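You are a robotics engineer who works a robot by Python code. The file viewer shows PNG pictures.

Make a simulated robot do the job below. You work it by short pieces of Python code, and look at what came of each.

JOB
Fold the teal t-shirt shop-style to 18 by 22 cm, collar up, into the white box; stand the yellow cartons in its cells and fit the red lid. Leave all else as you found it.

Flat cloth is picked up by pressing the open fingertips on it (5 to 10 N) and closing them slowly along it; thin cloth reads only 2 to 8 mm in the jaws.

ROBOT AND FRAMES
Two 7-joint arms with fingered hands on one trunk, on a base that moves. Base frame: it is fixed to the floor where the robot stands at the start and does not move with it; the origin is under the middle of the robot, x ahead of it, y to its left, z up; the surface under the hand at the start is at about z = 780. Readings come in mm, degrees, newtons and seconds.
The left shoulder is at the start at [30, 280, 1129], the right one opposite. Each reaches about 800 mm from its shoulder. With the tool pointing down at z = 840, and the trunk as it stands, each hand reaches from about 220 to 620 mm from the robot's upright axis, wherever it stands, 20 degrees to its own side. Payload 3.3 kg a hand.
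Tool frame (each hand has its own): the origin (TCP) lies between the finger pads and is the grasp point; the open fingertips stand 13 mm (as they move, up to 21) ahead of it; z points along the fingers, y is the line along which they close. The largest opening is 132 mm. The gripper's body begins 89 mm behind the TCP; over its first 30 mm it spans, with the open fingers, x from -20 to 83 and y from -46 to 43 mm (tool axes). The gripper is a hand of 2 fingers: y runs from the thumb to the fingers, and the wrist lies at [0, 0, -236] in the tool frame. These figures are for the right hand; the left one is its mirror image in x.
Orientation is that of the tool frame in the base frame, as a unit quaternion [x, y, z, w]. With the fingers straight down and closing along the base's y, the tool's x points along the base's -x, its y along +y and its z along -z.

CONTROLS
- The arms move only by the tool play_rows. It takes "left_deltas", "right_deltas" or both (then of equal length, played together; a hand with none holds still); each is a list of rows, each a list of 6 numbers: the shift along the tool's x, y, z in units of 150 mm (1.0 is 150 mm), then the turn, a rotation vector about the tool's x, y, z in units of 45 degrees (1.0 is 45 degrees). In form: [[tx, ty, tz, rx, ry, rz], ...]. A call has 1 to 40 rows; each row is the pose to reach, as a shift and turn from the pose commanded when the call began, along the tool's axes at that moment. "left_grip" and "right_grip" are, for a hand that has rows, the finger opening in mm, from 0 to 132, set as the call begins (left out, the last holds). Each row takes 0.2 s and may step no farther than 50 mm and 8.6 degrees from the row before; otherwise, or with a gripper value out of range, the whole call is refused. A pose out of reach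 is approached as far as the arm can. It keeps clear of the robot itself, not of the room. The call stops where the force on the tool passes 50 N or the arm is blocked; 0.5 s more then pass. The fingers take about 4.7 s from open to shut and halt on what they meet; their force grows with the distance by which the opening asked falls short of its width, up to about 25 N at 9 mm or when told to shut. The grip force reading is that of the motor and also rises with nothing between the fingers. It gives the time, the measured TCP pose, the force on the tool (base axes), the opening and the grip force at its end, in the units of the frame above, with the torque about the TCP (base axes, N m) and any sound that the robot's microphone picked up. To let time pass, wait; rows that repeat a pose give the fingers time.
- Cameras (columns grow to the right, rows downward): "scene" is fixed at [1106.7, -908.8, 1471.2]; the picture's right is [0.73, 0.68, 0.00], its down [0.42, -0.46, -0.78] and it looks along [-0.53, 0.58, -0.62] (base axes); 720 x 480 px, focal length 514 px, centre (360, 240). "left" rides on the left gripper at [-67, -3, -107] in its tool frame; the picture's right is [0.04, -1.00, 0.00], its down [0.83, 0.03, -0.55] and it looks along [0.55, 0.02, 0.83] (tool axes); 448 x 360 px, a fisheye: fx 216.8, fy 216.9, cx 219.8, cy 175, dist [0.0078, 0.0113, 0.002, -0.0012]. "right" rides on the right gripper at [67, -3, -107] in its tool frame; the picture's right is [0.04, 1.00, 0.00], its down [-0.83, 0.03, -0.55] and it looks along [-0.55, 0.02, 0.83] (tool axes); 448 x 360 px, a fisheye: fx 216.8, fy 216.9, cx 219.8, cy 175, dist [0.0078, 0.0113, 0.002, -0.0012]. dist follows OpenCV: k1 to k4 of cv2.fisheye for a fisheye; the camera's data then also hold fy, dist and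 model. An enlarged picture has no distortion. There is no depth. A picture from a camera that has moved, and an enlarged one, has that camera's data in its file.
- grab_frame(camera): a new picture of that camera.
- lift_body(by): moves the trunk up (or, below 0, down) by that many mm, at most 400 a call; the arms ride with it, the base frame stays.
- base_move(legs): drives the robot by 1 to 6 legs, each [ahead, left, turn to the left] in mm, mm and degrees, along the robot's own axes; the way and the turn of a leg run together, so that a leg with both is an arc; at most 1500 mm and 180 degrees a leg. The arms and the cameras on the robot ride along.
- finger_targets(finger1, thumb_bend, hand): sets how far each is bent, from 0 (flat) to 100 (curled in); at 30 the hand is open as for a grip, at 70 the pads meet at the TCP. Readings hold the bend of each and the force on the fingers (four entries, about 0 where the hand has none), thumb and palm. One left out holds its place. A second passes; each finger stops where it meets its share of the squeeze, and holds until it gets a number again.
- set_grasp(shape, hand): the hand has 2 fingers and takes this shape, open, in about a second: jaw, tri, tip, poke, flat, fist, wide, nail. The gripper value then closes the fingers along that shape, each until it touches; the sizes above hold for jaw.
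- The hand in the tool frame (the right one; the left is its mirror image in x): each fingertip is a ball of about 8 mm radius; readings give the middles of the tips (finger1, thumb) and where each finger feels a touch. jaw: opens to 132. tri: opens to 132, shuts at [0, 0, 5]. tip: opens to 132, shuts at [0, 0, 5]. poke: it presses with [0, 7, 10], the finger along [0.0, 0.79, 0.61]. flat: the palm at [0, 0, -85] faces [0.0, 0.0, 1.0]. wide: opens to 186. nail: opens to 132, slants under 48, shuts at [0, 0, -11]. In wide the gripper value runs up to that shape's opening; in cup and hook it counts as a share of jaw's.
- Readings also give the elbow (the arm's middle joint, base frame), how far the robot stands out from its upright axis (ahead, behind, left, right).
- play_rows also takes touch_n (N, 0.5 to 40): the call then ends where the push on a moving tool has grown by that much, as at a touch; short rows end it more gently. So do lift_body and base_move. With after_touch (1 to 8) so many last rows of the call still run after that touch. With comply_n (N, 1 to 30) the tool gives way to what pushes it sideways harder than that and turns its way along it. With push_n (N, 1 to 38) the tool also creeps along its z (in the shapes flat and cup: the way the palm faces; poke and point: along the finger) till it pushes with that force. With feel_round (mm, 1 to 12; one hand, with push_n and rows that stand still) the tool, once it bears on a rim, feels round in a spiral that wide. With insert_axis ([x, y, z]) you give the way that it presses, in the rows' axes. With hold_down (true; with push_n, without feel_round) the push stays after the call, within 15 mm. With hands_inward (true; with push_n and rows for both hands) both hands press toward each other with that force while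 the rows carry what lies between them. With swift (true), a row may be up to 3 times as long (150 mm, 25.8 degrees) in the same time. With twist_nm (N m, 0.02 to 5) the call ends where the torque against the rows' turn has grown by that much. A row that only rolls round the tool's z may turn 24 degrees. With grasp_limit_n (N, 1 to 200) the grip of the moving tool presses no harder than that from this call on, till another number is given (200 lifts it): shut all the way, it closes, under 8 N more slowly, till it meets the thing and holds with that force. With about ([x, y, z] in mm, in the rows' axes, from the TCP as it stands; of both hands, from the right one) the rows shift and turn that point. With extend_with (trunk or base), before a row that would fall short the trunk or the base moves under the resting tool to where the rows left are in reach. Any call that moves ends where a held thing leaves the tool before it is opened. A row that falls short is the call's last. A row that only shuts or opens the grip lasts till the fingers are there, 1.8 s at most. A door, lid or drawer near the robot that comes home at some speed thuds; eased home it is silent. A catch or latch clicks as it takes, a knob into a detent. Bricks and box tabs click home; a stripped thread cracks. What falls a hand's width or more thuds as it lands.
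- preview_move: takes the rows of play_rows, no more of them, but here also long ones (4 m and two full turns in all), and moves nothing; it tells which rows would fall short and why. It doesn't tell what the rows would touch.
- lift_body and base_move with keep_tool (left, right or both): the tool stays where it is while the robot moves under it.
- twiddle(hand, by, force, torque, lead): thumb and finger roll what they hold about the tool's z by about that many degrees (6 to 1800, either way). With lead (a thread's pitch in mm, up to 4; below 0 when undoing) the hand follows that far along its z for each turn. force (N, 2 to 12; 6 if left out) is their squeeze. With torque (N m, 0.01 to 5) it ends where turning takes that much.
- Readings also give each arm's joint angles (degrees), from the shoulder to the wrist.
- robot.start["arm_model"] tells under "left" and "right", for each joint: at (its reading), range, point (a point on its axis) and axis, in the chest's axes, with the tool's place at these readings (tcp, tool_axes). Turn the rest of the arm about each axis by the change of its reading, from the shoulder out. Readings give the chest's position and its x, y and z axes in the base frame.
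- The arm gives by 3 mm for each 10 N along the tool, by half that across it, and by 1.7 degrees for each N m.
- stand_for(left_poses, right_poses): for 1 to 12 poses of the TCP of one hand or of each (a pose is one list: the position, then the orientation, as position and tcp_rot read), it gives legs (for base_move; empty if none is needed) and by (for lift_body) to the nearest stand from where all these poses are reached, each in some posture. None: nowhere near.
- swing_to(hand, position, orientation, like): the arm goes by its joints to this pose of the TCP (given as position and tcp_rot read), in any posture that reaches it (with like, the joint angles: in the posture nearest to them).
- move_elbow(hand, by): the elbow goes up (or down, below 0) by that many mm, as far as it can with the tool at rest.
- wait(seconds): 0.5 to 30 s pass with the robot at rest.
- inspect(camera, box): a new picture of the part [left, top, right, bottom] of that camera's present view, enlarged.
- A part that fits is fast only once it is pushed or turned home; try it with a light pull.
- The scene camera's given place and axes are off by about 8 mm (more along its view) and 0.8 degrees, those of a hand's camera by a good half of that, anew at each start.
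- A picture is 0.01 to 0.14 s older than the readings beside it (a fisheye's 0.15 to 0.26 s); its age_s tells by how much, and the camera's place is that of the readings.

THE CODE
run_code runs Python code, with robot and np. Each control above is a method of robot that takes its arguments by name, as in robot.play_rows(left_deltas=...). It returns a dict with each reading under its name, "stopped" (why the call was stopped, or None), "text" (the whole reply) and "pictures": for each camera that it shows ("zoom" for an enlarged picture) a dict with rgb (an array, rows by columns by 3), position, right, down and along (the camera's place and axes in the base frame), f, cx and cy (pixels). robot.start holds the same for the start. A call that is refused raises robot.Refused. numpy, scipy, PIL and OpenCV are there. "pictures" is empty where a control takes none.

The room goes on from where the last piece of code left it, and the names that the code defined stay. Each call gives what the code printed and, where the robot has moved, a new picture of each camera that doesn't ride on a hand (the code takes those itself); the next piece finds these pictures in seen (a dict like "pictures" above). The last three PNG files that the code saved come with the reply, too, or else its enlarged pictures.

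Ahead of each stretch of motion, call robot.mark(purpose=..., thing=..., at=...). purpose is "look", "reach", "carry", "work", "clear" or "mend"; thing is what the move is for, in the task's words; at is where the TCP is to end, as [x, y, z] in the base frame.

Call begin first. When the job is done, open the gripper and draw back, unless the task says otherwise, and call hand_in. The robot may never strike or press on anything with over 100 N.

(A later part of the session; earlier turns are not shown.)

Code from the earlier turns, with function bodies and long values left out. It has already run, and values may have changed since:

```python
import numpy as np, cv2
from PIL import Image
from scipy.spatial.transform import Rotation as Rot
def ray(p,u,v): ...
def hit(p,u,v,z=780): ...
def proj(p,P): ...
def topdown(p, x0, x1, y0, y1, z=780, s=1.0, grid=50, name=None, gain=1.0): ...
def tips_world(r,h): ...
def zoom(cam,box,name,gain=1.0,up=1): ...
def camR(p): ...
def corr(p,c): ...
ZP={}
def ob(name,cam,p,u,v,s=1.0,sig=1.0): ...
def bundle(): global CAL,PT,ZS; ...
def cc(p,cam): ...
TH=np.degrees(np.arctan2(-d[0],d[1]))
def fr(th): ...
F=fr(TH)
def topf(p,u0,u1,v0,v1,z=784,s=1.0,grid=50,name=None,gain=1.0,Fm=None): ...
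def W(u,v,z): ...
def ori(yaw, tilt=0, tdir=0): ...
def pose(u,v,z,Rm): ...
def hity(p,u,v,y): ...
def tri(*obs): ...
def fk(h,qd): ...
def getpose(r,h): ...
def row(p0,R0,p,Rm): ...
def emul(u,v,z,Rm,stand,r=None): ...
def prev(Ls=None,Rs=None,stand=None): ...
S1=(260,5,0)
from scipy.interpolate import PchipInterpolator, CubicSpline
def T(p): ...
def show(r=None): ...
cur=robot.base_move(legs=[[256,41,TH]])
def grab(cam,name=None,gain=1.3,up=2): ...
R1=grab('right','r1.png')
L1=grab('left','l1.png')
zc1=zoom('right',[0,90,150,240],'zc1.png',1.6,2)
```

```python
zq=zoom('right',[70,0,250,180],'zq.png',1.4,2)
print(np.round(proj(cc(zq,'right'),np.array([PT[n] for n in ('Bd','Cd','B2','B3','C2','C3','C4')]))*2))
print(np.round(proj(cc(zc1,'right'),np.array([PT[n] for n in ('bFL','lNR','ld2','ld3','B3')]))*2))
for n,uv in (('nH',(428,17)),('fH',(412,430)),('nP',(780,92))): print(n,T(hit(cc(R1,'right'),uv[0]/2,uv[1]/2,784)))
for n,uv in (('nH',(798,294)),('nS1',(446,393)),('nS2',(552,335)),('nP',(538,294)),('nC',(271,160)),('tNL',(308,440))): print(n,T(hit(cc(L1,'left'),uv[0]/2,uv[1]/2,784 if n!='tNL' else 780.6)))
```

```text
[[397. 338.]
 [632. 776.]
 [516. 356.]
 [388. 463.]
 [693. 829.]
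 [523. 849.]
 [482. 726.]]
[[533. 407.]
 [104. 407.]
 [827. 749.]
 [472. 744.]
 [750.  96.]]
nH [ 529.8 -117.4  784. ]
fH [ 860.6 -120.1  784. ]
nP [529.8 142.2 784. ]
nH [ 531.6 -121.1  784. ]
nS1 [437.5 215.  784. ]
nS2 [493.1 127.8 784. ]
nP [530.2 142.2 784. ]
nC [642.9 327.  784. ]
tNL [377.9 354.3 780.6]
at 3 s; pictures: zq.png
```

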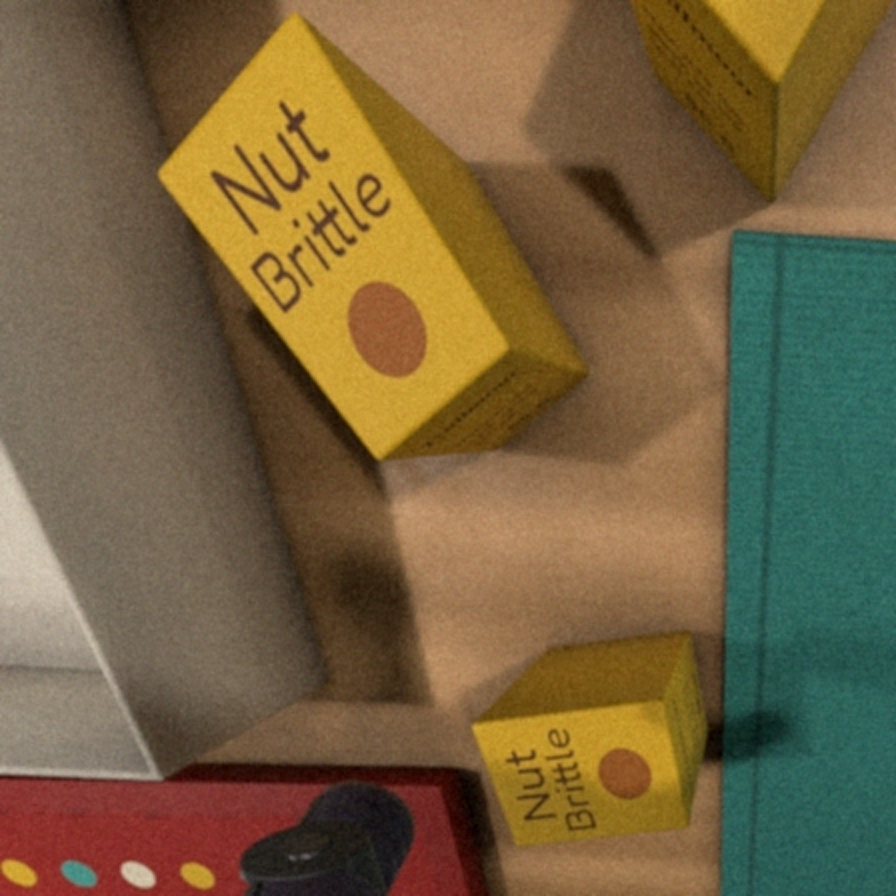

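```python
for n,uv in (('Bd',(387,329)),('Cd',(625,773)),('B2',(509,349)),('B3',(380,461)),('B1',(297,13)),('B4',(159,176)),('C1',(674,700)),('C2',(687,825)),('C3',(517,845)),('C4',(473,723)),('A3',(779,80)),('nH',(734,230)),('bFL',(162,779))):
    ob(n,'right',zq,*uv,s=2,sig=1.0)
ZP['nH']='shirt'; ob('nH','left',L1,798,294,2,1.0)
for n,uv in (('bFL',(527,407)),('lNR',(103,404)),('ld2',(824,749)),('ld3',(468,744))): ob(n,'right',zc1,*uv,s=2,sig=1.0)
for n,uv in (('nS1',(446,393)),('nS2',(552,335)),('nP',(538,294)),('nC',(271,160)),('tNL',(308,440))): ob(n,'left',L1,*uv,s=2,sig=1.0)
ob('fH','right',R1,412,430,2,0.8)
s=bundle(); print(s.cost,{k:np.round(v,2).tolist() for k,v in CAL.items()},ZS)
for n in ('nH','fH','nS1','nS2','nP','fP','fS1','fS2','nC','fC','A3','C1','C2'): print(n,T(PT[n]))

def path(p0,R0_,wps,n,ease=True,ts=None):
    P=np.array([p0]+[W(*w[:3]) for w in wps]); Rs=[R0_]+[w[3] for w in wps]
    rv=np.array([Rot.from_matrix(Rm@R0_.T).as_rotvec(degrees=True) for Rm in Rs])
    if ts is None:
        d=np.maximum(np.linalg.norm(np.diff(P,axis=0),axis=1),np.linalg.norm(np.diff(rv,axis=0),axis=1)*3)+1e-3
        ts=np.r_[0,np.cumsum(d)]/d.sum()
    s=np.arange(1,n+1)/n
    if ease: s=0.45*s+0.55*(0.5-0.5*np.cos(np.pi*s))
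    Pp=PchipInterpolator(ts,P@F)(s)@F.T; Rr=PchipInterpolator(ts,rv)(s)
    return [(p,Rot.from_rotvec(r,degrees=True).as_matrix()@R0_) for p,r in zip(Pp,Rr)]
def steps(p0,R0_,ps):
    a=[(p0,R0_)]+ps
    return max(np.linalg.norm(b[0]-c[0]) for b,c in zip(a,a[1:])),max(np.degrees(Rot.from_matrix(b[1].T@c[1]).magnitude()) for b,c in zip(a,a[1:]))
def go(L=None,R=None,lg=None,rg=None,n=None,vmax=36,hold=0,ease=True,ts=None,check=True,dry=False,quiet=False,**kw):
    global cur
    H={h:w for h,w in (('left',L),('right',R)) if w is not None}
    N=n or 1
    while True:
        ps={h:path(*getpose(cur,h),w,N,ease,ts) if len(w) else [getpose(cur,h)]*N for h,w in H.items()}
        sm=[steps(*getpose(cur,h),ps[h]) for h in H]
        if all(a<=(49 if n else vmax) and b<=8.2 for a,b in sm) or N>=40-hold: break
        N+=1
    args={h+'_deltas':[row(*getpose(cur,h),*x) for x in ps[h]+[ps[h][-1]]*hold] for h in H}
    if check:
        pv=robot.preview_move(**args)
        if 'every row is in reach' not in pv['text']:
            print('NOT MOVED:',pv['text']); raise RuntimeError('reach')
    if dry: print('ok rows',N,sm); return ps
    if lg is not None: args['left_grip']=lg
    if rg is not None: args['right_grip']=rg
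    cur=robot.play_rows(**args,**kw)
    if not quiet: print('rows',N); show()
    return cur
def mark(purpose,thing,uvz): robot.mark(purpose=purpose,thing=thing,at=[float(x) for x in W(*uvz)])
OL=ori(32,-12,32); OR=ori(0,-12,0)
mark('reach','teal t-shirt',(468,190,812))
go(L=[(490,195,880,OL),(468,190,813,OL)],R=[(566,-78,910,OR),(543,-78,813,OR)],lg=45,rg=45,n=18,ts=[0,0.62,1])
grab('right','r1.png'); grab('left','l1.png');
```

```text
29.913567240952784 {'scene': [-1.47, -4.97, 7.63, 0.35, -0.4, -0.3], 'left': [0.99, 1.41, -1.68, -0.21, -0.16, 0.46], 'right': [0.76, 0.67, 0.61, -0.08, -0.14, 0.06]} {'tab': np.float64(781.5798009792035), 'cart': np.float64(869.9326078250501), 'box': np.float64(877.9448742116441), 'lid': np.float64(802.7776182532724), 'shirt': np.float64(784.8985558609114)}
nH [ 530.8 -119.3  785.4]
fH [ 862.5 -122.1  783.6]
nS1 [438.1 215.6 785.2]
nS2 [493.1 126.6 785.1]
nP [528.9 141.1 784.2]
fP [864.  135.  784.9]
fS1 [955.7 211.6 784.6]
fS2 [900.2 126.3 784.9]
nC [644.7 326.8 784.3]
fC [749.4 322.8 785.4]
A3 [ 523.2 -107.   869.9]
C1 [ 651.6 -133.4  869.7]
C2 [ 695.1 -128.4  870. ]
rows 18
t 7.2 stopped None
left uvz [467.5 189.9 814.2] z [-0.18, -0.11, -0.98] y [-0.53, 0.85, 0.0] F [-0.1 -0.1  0. ] w 44.7 gf 0.0 tips [[0.0, 30.4, 4.9], [-0.1, -31.0, 5.1]] ff [0.1, 0.0, 0.0, 0.0, 0.0, 0.0] q [108.2, 28.7, -113.6, 140.0, -60.4, 4.5, -40.5]
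right uvz [542.4 -78.3 814.2] z [-0.21, 0.0, -0.98] y [0.0, 1.0, 0.0] F [-0.  -0.1  0.3] w 45.3 gf 0.1 tips [[0.5, 29.9, 4.6], [-0.3, -30.6, 4.8]] ff [0.1, 0.0, 0.0, 0.0, 0.1, 0.1] q [109.0, 4.7, -113.8, 106.8, -61.6, 20.7, 101.7]
base [254.8  11.4] 0.02 chest [ 269.3   11.1 1127.8]
   left joints allow a turn about the tool's z of [130.0, -210.0]
   right joints allow a turn about the tool's z of [70.0, -280.0]
at 7 s; pictures: scene, r1.png, l1.png
```

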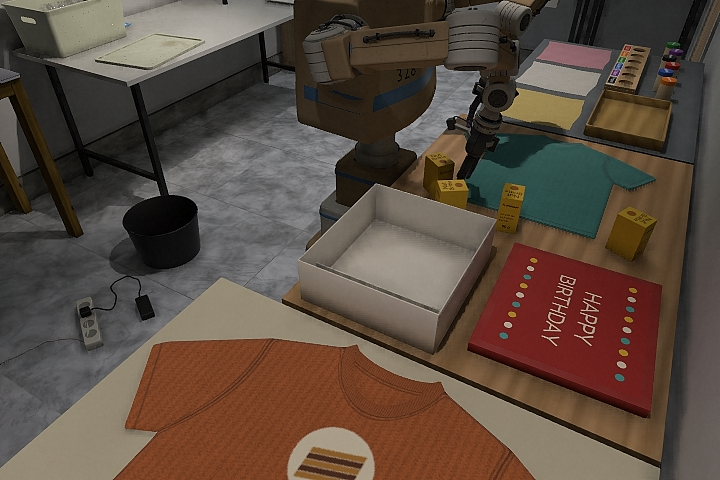

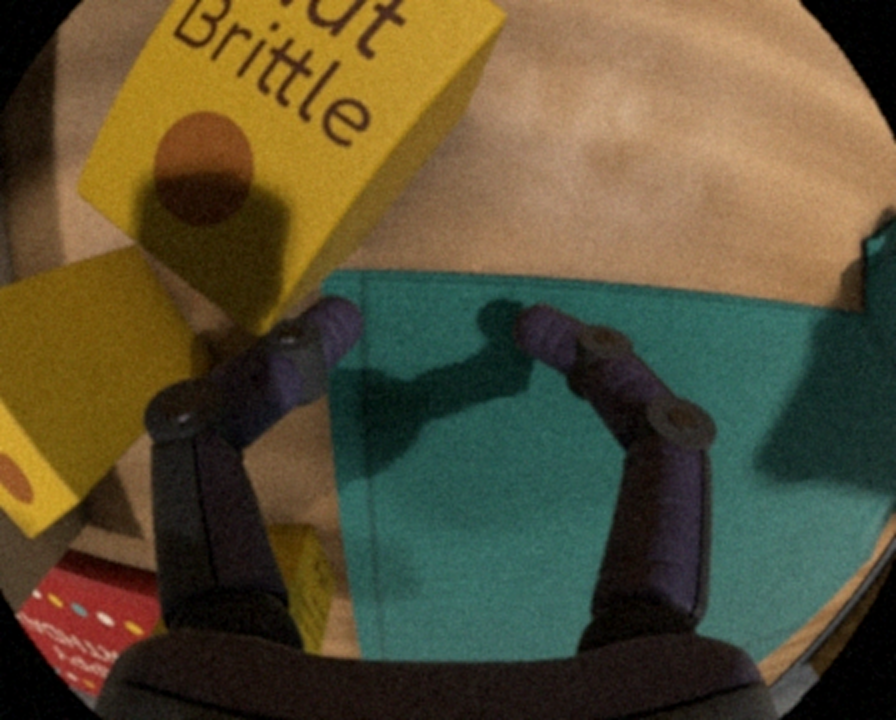

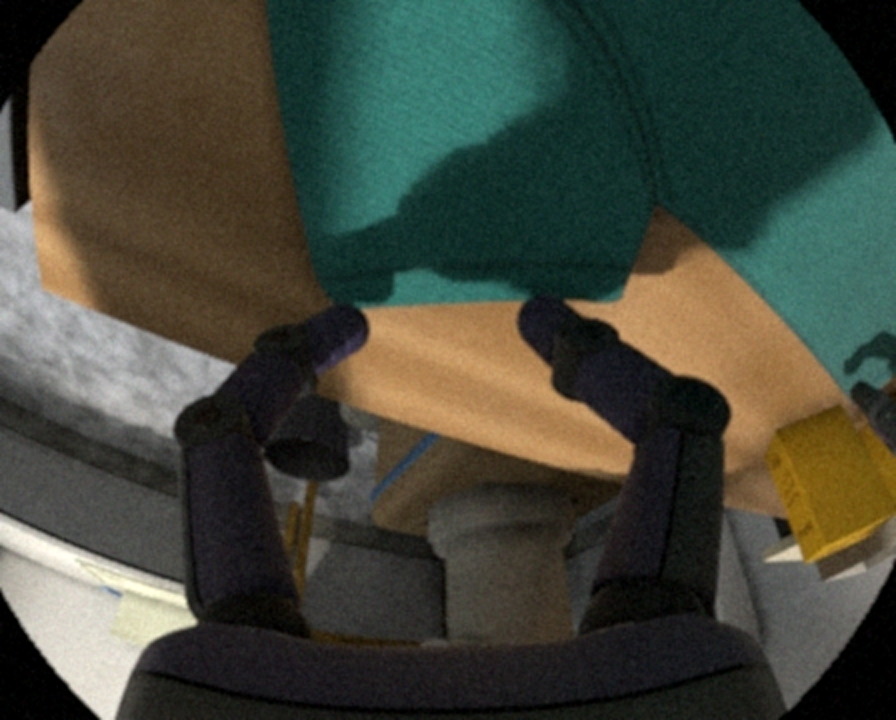

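```python
def land(h,z=784,box=[130,70,330,230],name=None,pts=None):
    zz=robot.inspect(camera=h,box=box)['pictures']['zoom']; q=cc(zz,h)
    im=np.clip(zz['rgb'].astype(float)*1.6,0,255).astype(np.uint8); im=cv2.resize(im,None,fx=1.6,fy=1.6,interpolation=cv2.INTER_CUBIC)
    for t in tips_world(cur,h):
        a=proj(q,t)*1.6; b=proj(q,[t[0],t[1],z])*1.6
        cv2.circle(im,(int(a[0]),int(a[1])),3,(255,255,0),-1); cv2.circle(im,(int(b[0]),int(b[1])),4,(255,0,0),-1)
    for P in pts or []:
        b=proj(q,W(*P))*1.6; cv2.circle(im,(int(b[0]),int(b[1])),4,(0,255,255),-1)
    Image.fromarray(im).save(name or h[0]+'2.png'); return zz
land('left',pts=[T(PT['nS1']),T(PT['nS2'])]); land('right',pts=[T(PT['nH'])]);
```

```text
at 7 s; pictures: l2.png, r2.png
```

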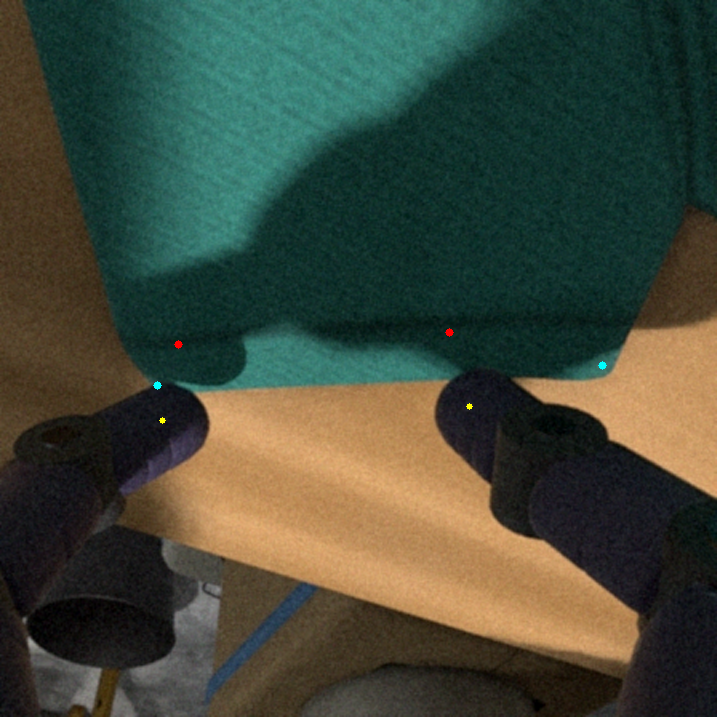

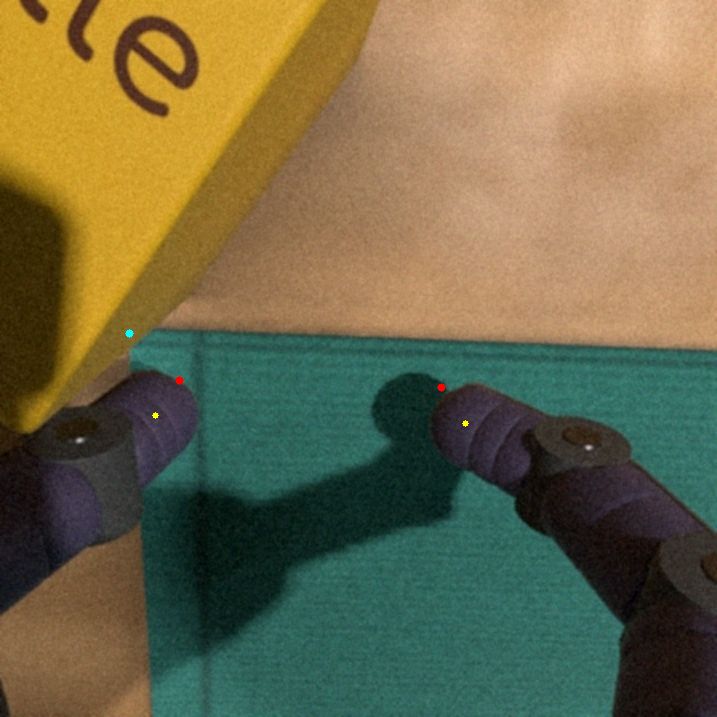

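```python
def still(n): return [[0,0,0,0,0,0]]*n
go(L=[(468.5,190.5,799,OL)],R=[(542.5,-78,799,OR)],n=3,quiet=True)
cur=robot.play_rows(left_deltas=still(5),right_deltas=still(5),push_n=7); show(); print(cur['text'][:200])
```

```text
t 9.8 stopped None
left uvz [467.7 189.9 795.1] z [-0.18, -0.11, -0.98] y [-0.53, 0.85, 0.0] F [0.3 0.5 8.5] w 45.0 gf 0.1 tips [[0.0, 30.4, 4.9], [-0.1, -31.0, 5.1]] ff [0.0, 0.0, 0.0, 0.0, 0.0, 0.0] q [104.6, 28.2, -115.3, 137.9, -60.2, 1.0, -42.4]
right uvz [542.6 -78.3 795.7] z [-0.21, 0.0, -0.98] y [0.0, 1.0, 0.0] F [ 1.2 -0.6  8.3] w 43.9 gf 0.0 tips [[0.5, 29.9, 4.6], [-0.3, -30.6, 4.8]] ff [0.1, 0.0, 0.0, 0.0, 0.0, 0.0] q [106.3, 4.0, -115.3, 105.4, -60.9, 18.3, 100.7]
base [254.9  11.4] 0.02 chest [ 269.    10.9 1127.9]
   left joints allow a turn about the tool's z of [120.0, -210.0]
   right joints allow a turn about the tool's z of [70.0, -280.0]
time_s: 9.8
left_position: [408.5, 296.5, 795.1]
left_tcp_rot: [-0.389, 0.915, -0.04, -0.097]
left_contact_force: [0.2, 0.6, 8.5]
left_mean force: [0.38, 0.69, 4.29]
left_ft_torque: [0.07, 0.1, 0.0]
l
at 10 s; pictures: scene
```

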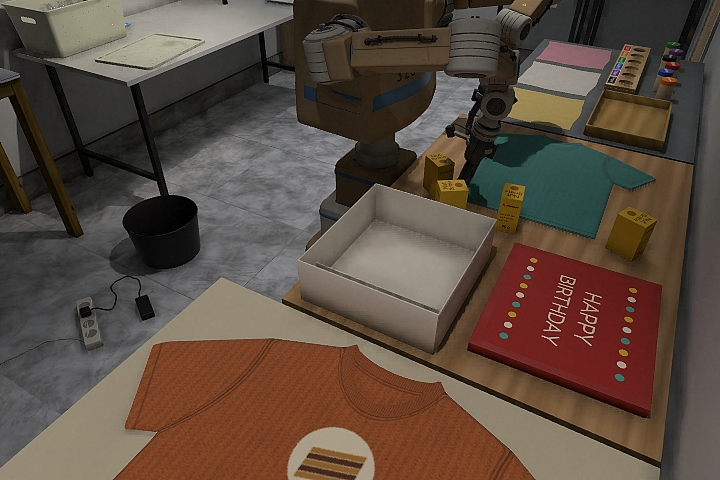

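```python
cur=robot.play_rows(left_deltas=still(10),right_deltas=still(10),left_grip=0,right_grip=0,push_n=7); show()
land('left'); land('right');
```

```text
t 15.2 stopped None
left uvz [468.1 189.4 793.9] z [-0.18, -0.11, -0.98] y [-0.53, 0.85, -0.0] F [ 1.  -1.   7.1] w 7.9 gf 24.6 tips [[-0.1, 15.9, 2.4], [-0.4, 0.3, 2.8]] ff [0.1, 0.0, 0.0, 0.1, 0.1, 0.0] q [104.4, 28.2, -115.3, 137.8, -60.1, 0.6, -42.5]
right uvz [542.3 -77.3 793.6] z [-0.21, 0.01, -0.98] y [0.0, 1.0, 0.0] F [0.9 0.3 6.6] w 10.2 gf 24.9 tips [[-0.1, 20.1, 3.3], [-0.4, 3.8, 1.3]] ff [0.1, 0.1, 0.0, 0.0, 0.0, 0.0] q [105.9, 4.1, -115.3, 105.4, -60.7, 17.9, 100.7]
base [254.8  11.4] 0.02 chest [ 269.1   10.9 1127.8]
   left joints allow a turn about the tool's z of [120.0, -210.0]
   right joints allow a turn about the tool's z of [70.0, -280.0]
at 15 s; pictures: scene, l2.png, r2.png
```

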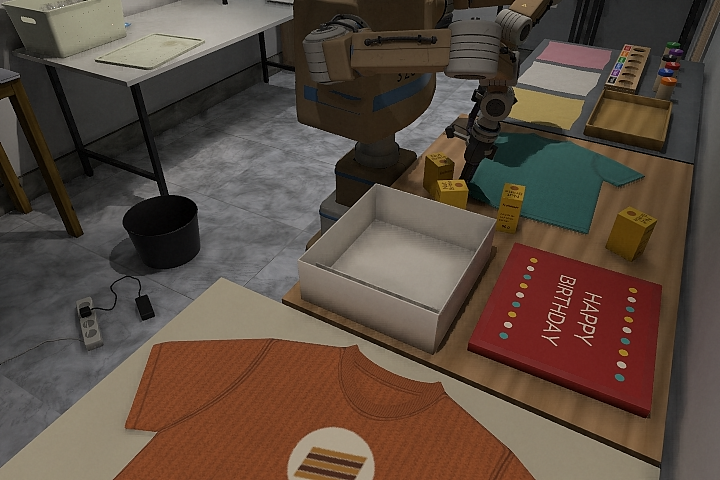

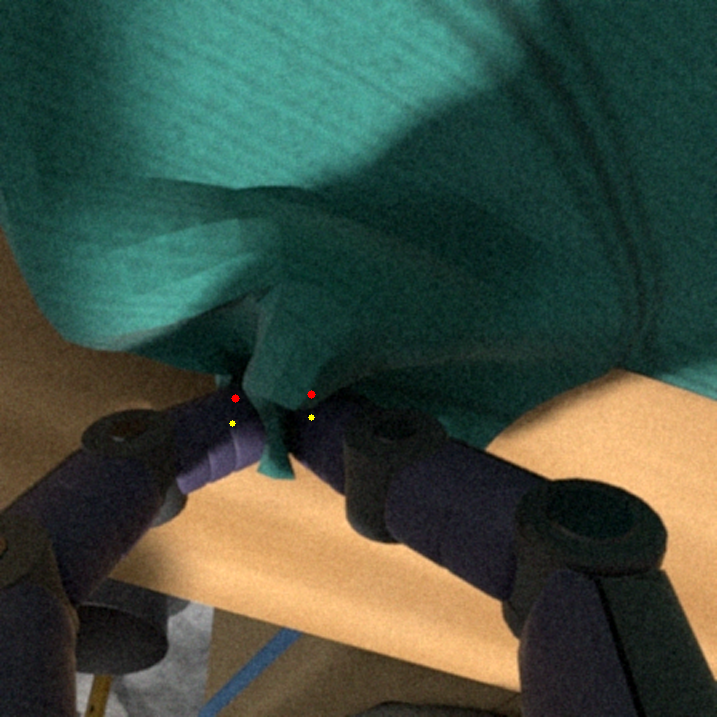

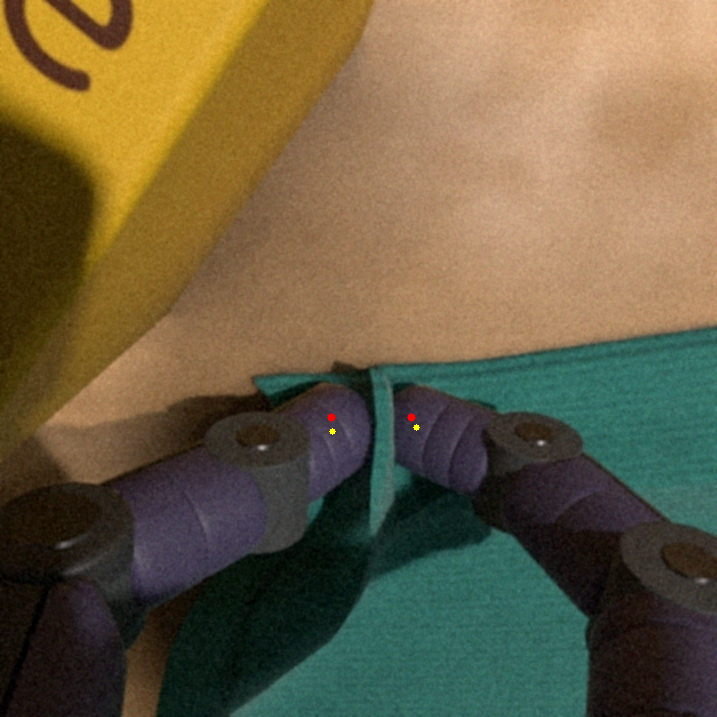

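```python
def shirtview(name='t0.png',z=785):
    zsh=zoom('scene',[420,100,675,270],None)
    topf(cc(zsh,'scene'),380,1020,-200,420,z=z,s=1.5,name=name,gain=1.6); return zsh
shirtview()
R2=grab('right','r1.png'); L2=grab('left','l1.png');
```

```text
at 15 s; pictures: t0.png, r1.png, l1.png
```

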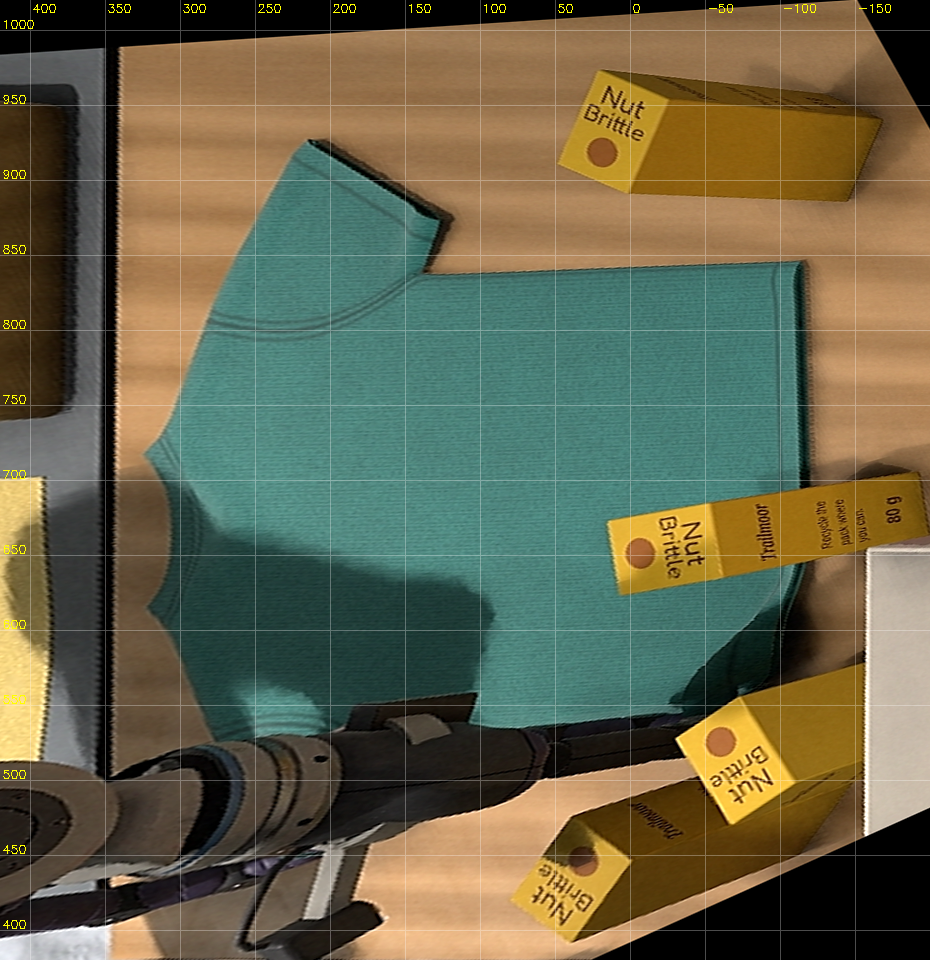

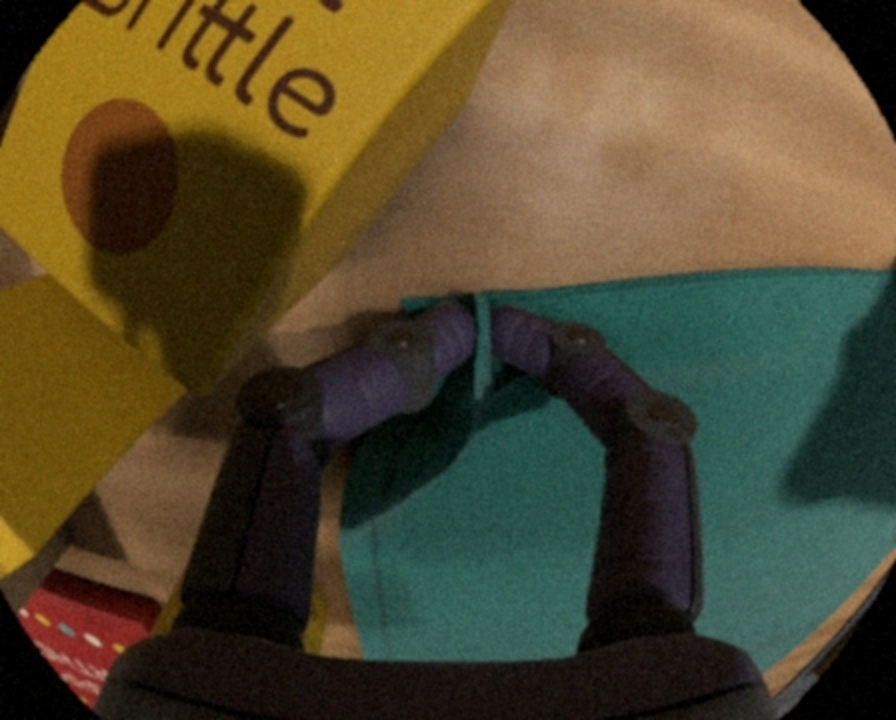

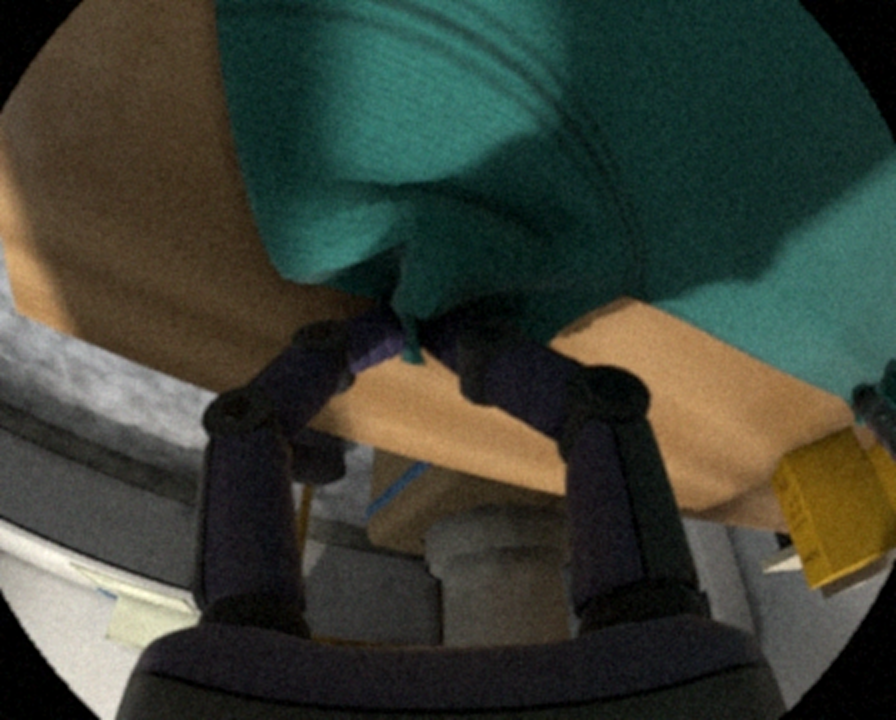

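```python
mark('work','teal t-shirt',(585,188,895))
go(L=[(505,187,850,ori(22,-15,22)),(585,185,897,ori(0,-20,0))],R=[(556,-77,822,ori(0,-18,0)),(592,-77,843,ori(0,-26,0))],n=10,ts=[0,0.45,1])
shirtview()
R2=grab('right','r1.png'); L2=grab('left','l1.png');
```

```text
rows 10
t 18.3 stopped None
left uvz [584.8 184.7 895.2] z [-0.34, 0.0, -0.94] y [-0.01, 1.0, 0.0] F [-0.2  0.1 -0.2] w 7.6 gf 24.8 tips [[-0.1, 15.9, 2.4], [0.0, 0.8, 2.0]] ff [0.0, 0.0, 0.0, 0.1, 0.0, 0.0] q [119.4, 15.0, -117.8, 96.6, -71.6, 42.8, -102.4]
right uvz [590.6 -77.6 839.2] z [-0.44, -0.01, -0.9] y [-0.0, 1.0, -0.01] F [-0.1 -0.2 -0.2] w 10.0 gf 25.6 tips [[-0.1, 20.1, 3.3], [-0.4, 3.8, 1.3]] ff [0.0, 0.1, 0.0, 0.1, 0.1, 0.0] q [109.6, -4.9, -124.0, 74.1, -66.8, 50.5, 76.3]
base [254.8  11.4] 0.02 chest [ 270.1   10.9 1127.7]
   left joints allow a turn about the tool's z of [80.0, -280.0]
   right joints allow a turn about the tool's z of [100.0, -270.0]
at 21 s; pictures: scene, t0.png, r1.png, l1.png
```

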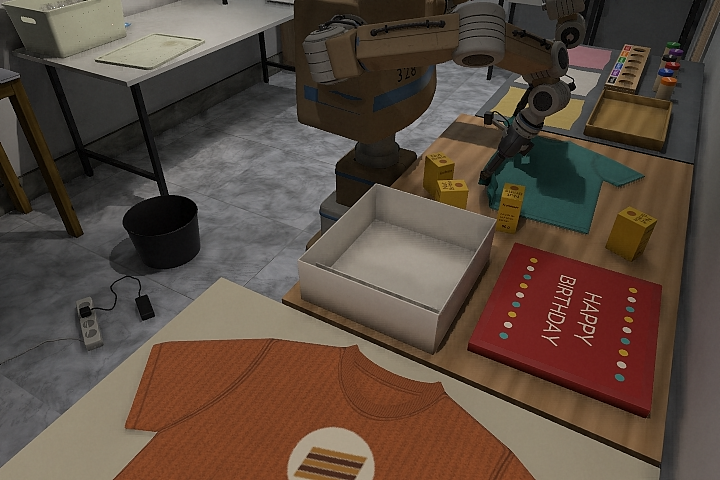

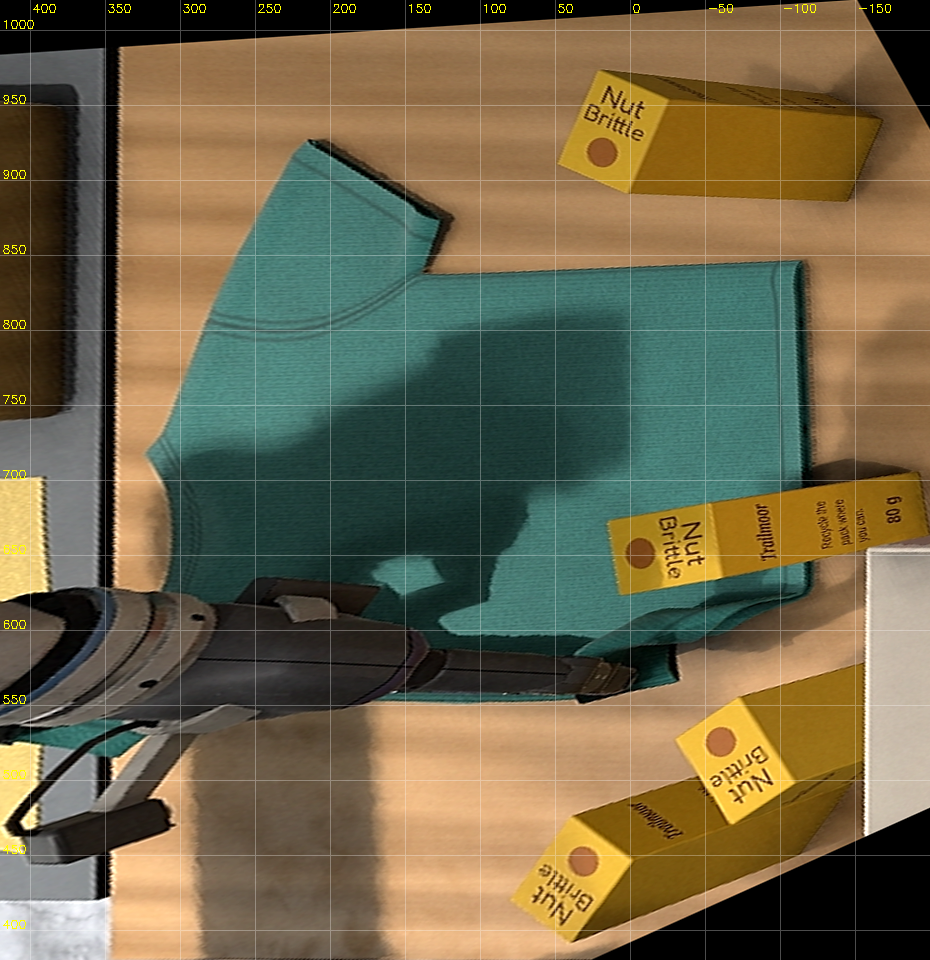

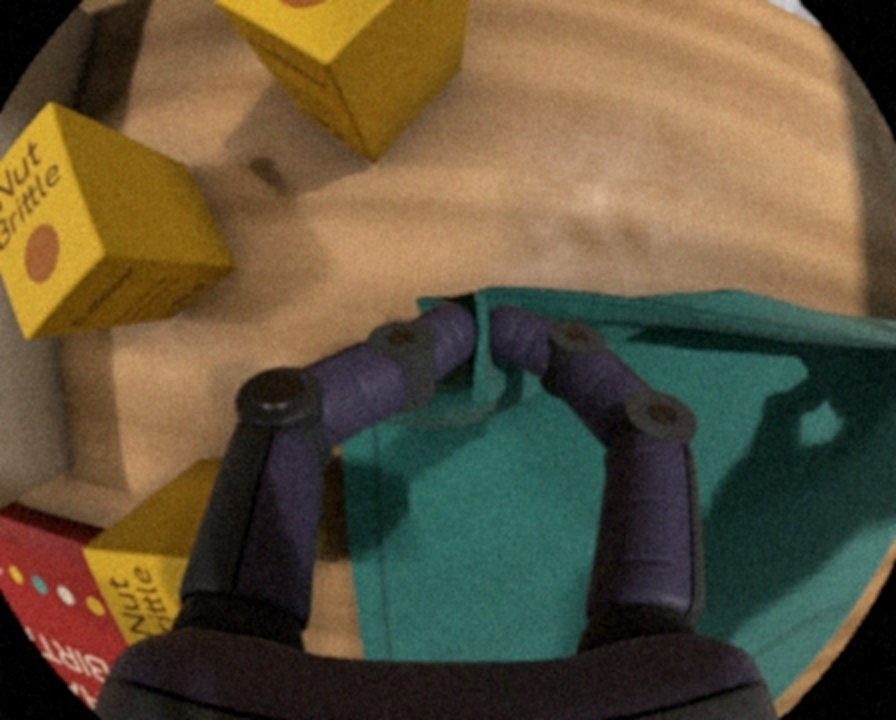

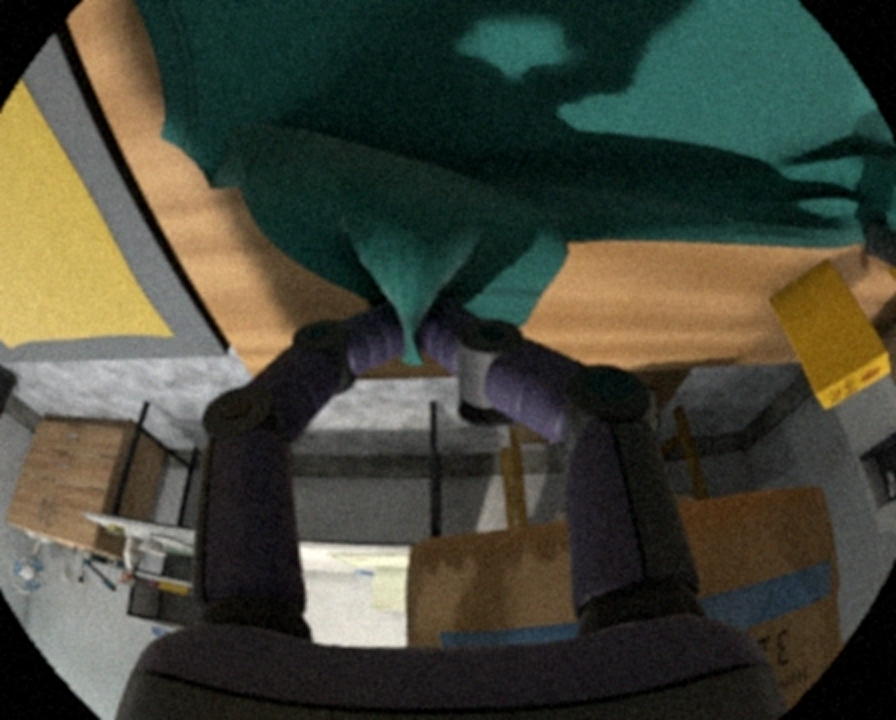

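```python
zz=zoom('scene',[455,150,545,220],'z0.png',1.8,1.5)
zz=zoom('right',[130,100,330,290],'z1.png',1.8,2)
```

```text
at 21 s; pictures: z0.png, z1.png
```

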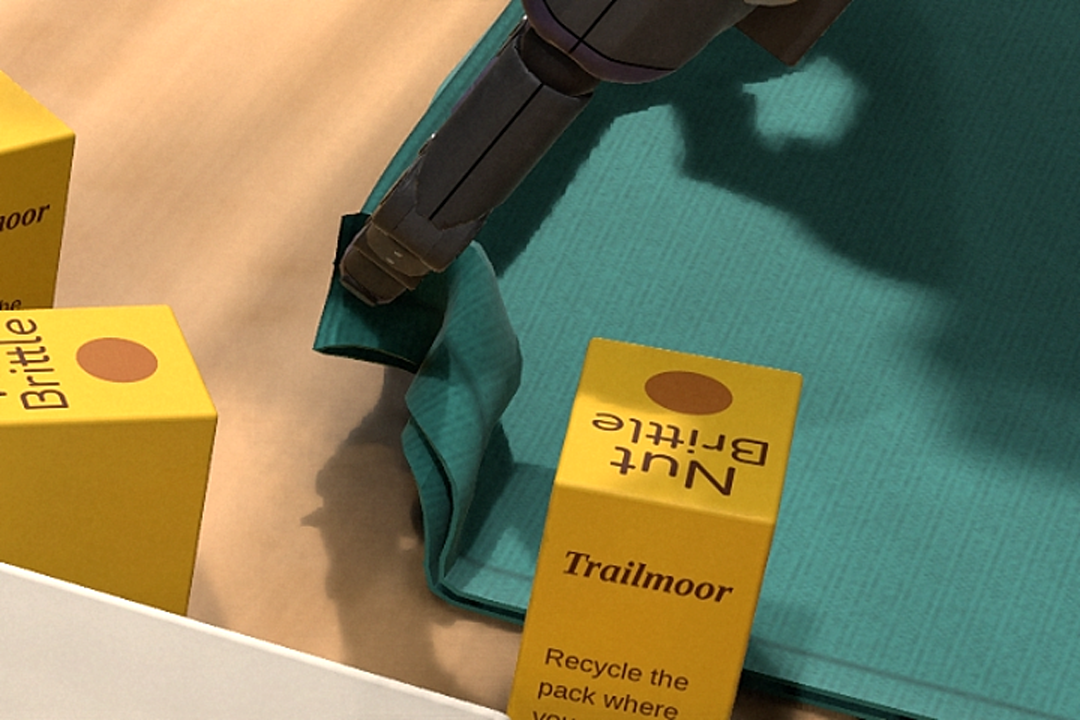

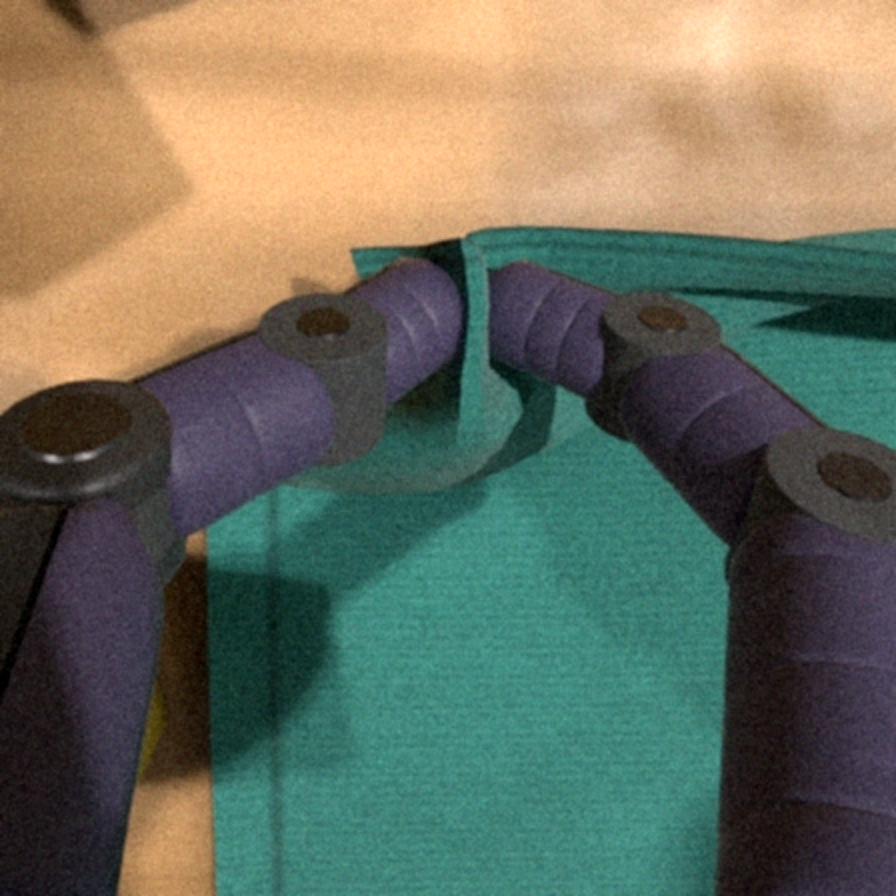

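```python
mark('work','teal t-shirt',(690,188,825))
go(L=[(648,186,872,ori(-12,-20,-12)),(692,188,826,ori(-25,-18,-25))],R=[(610,-77,834,ori(0,-27,0)),(622,-77,822,ori(0,-27,0))],n=9,ts=[0,0.5,1])
zz=zoom('scene',[450,110,600,220],'z0.png',1.8,1.5)
R2=grab('right','r1.png',1.6); L2=grab('left','l1.png',1.6);
```

```text
rows 9
t 24.1 stopped None
left uvz [691.3 187.9 826.1] z [-0.27, 0.13, -0.95] y [0.43, 0.91, 0.0] F [-0.1 -0.3  0.1] w 7.6 gf 24.9 tips [[-0.1, 15.9, 2.4], [0.0, 0.8, 2.0]] ff [0.1, 0.0, 0.0, 0.0, 0.0, 0.0] q [108.2, -9.7, -144.3, 54.1, -66.9, 54.8, -147.0]
right uvz [622.7 -77.5 822.1] z [-0.46, 0.01, -0.89] y [0.0, 1.0, 0.0] F [-0.2  0.1 -0.1] w 10.0 gf 25.0 tips [[-0.1, 20.1, 3.3], [-0.4, 3.8, 1.3]] ff [0.1, 0.0, 0.0, 0.1, 0.0, 0.0] q [106.2, -12.4, -135.9, 57.7, -63.8, 61.6, 68.4]
base [254.8  11.4] 0.02 chest [ 270.5   10.6 1128.6]
   left joints allow a turn about the tool's z of [20.0, -330.0]
   right joints allow a turn about the tool's z of [60.0, -260.0]
at 25 s; pictures: scene, z0.png, r1.png, l1.png
```

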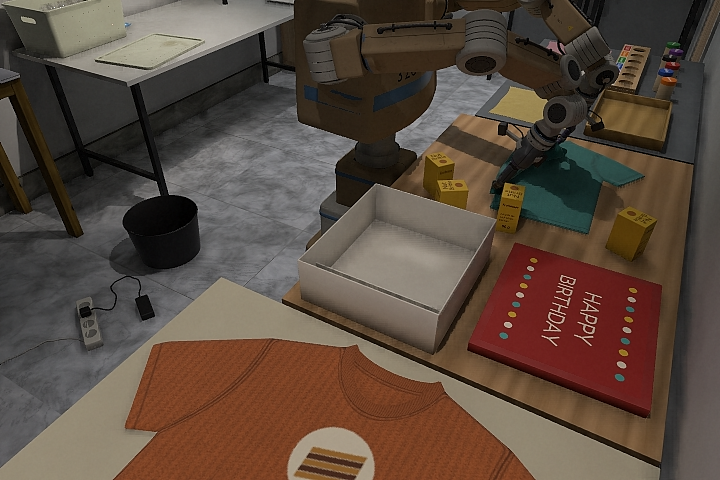

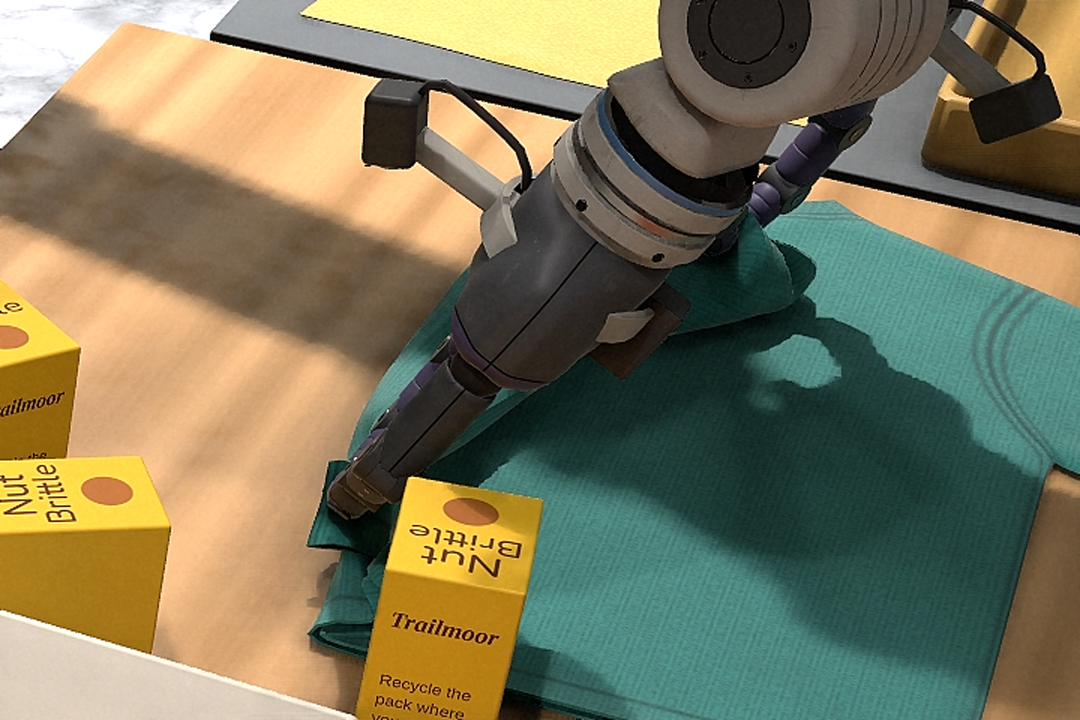

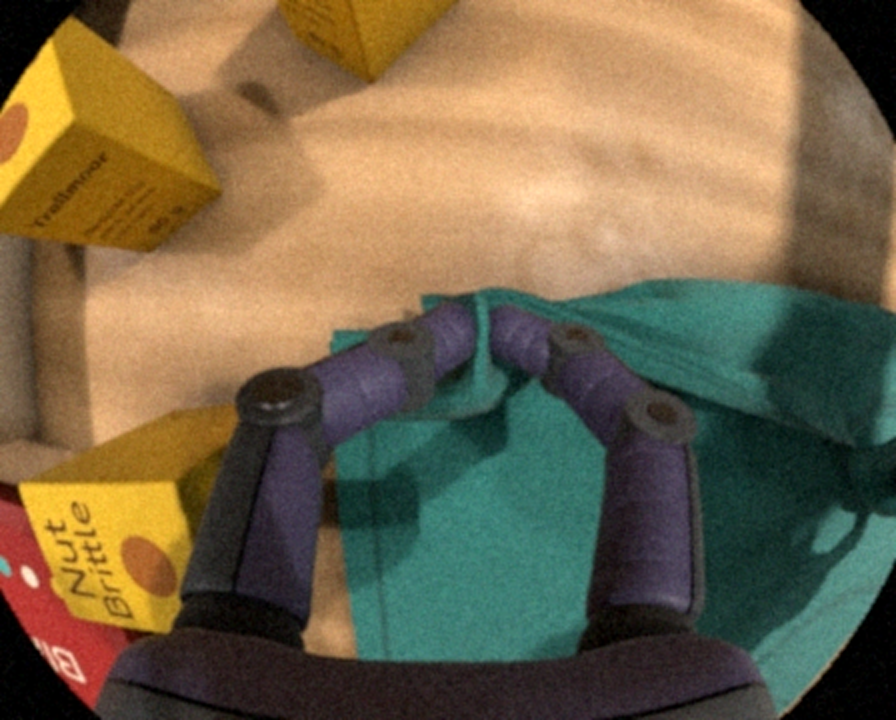

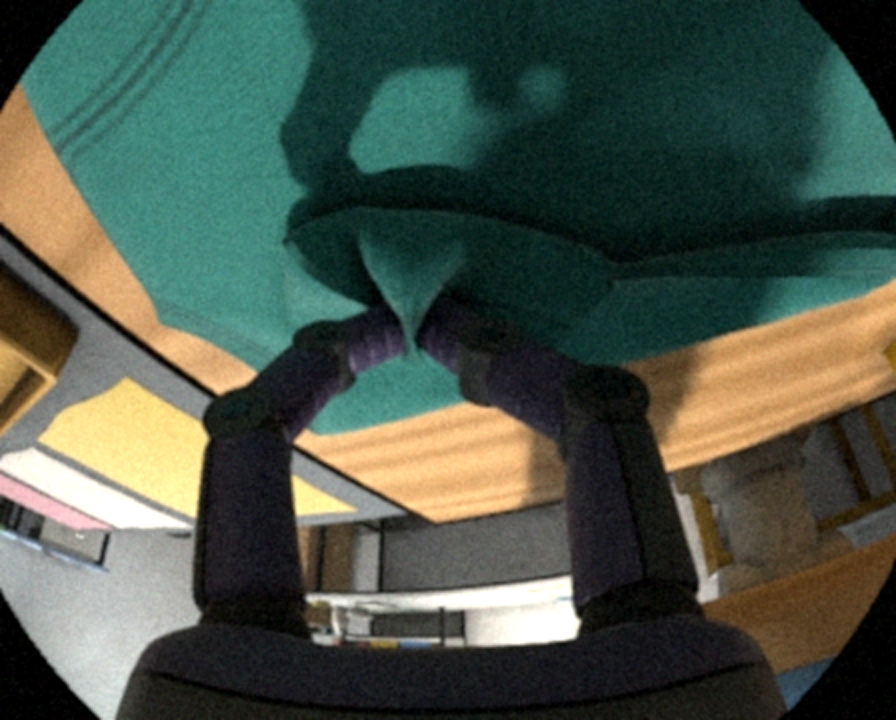

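```python
def pts(p,cam,uvs,z,s=2):
    for uv in uvs: print(uv,T(hit(cc(p,cam),(uv[0]+.5)/s-.5,(uv[1]+.5)/s-.5,z)))
pts(R2,'right',[(333,332),(680,280),(800,285),(890,305)],790)
pts(L2,'left',[(330,433),(450,408),(620,362),(750,335),(890,292)],790)
pts(zz,'scene',[(310,632)],788,1.5)
shirtview()
topf(cc(L2,'left'),500,860,-100,380,z=790,s=2,name='t1.png',gain=2);
```

```text
(333, 332) [ 625.  -115.8  790. ]
(680, 280) [599.   20.1 790. ]
(800, 285) [594.2  93.9 790. ]
(890, 305) [596.3 182.7 790. ]
(330, 433) [603.7 308.7 790. ]
(450, 408) [596.1 231.2 790. ]
(620, 362) [591.8 139.1 790. ]
(750, 335) [576.9  66.2 790. ]
(890, 292) [566.8 -36.4 790. ]
(310, 632) [ 625.2 -119.7  788. ]
at 25 s; pictures: t0.png, t1.png
```

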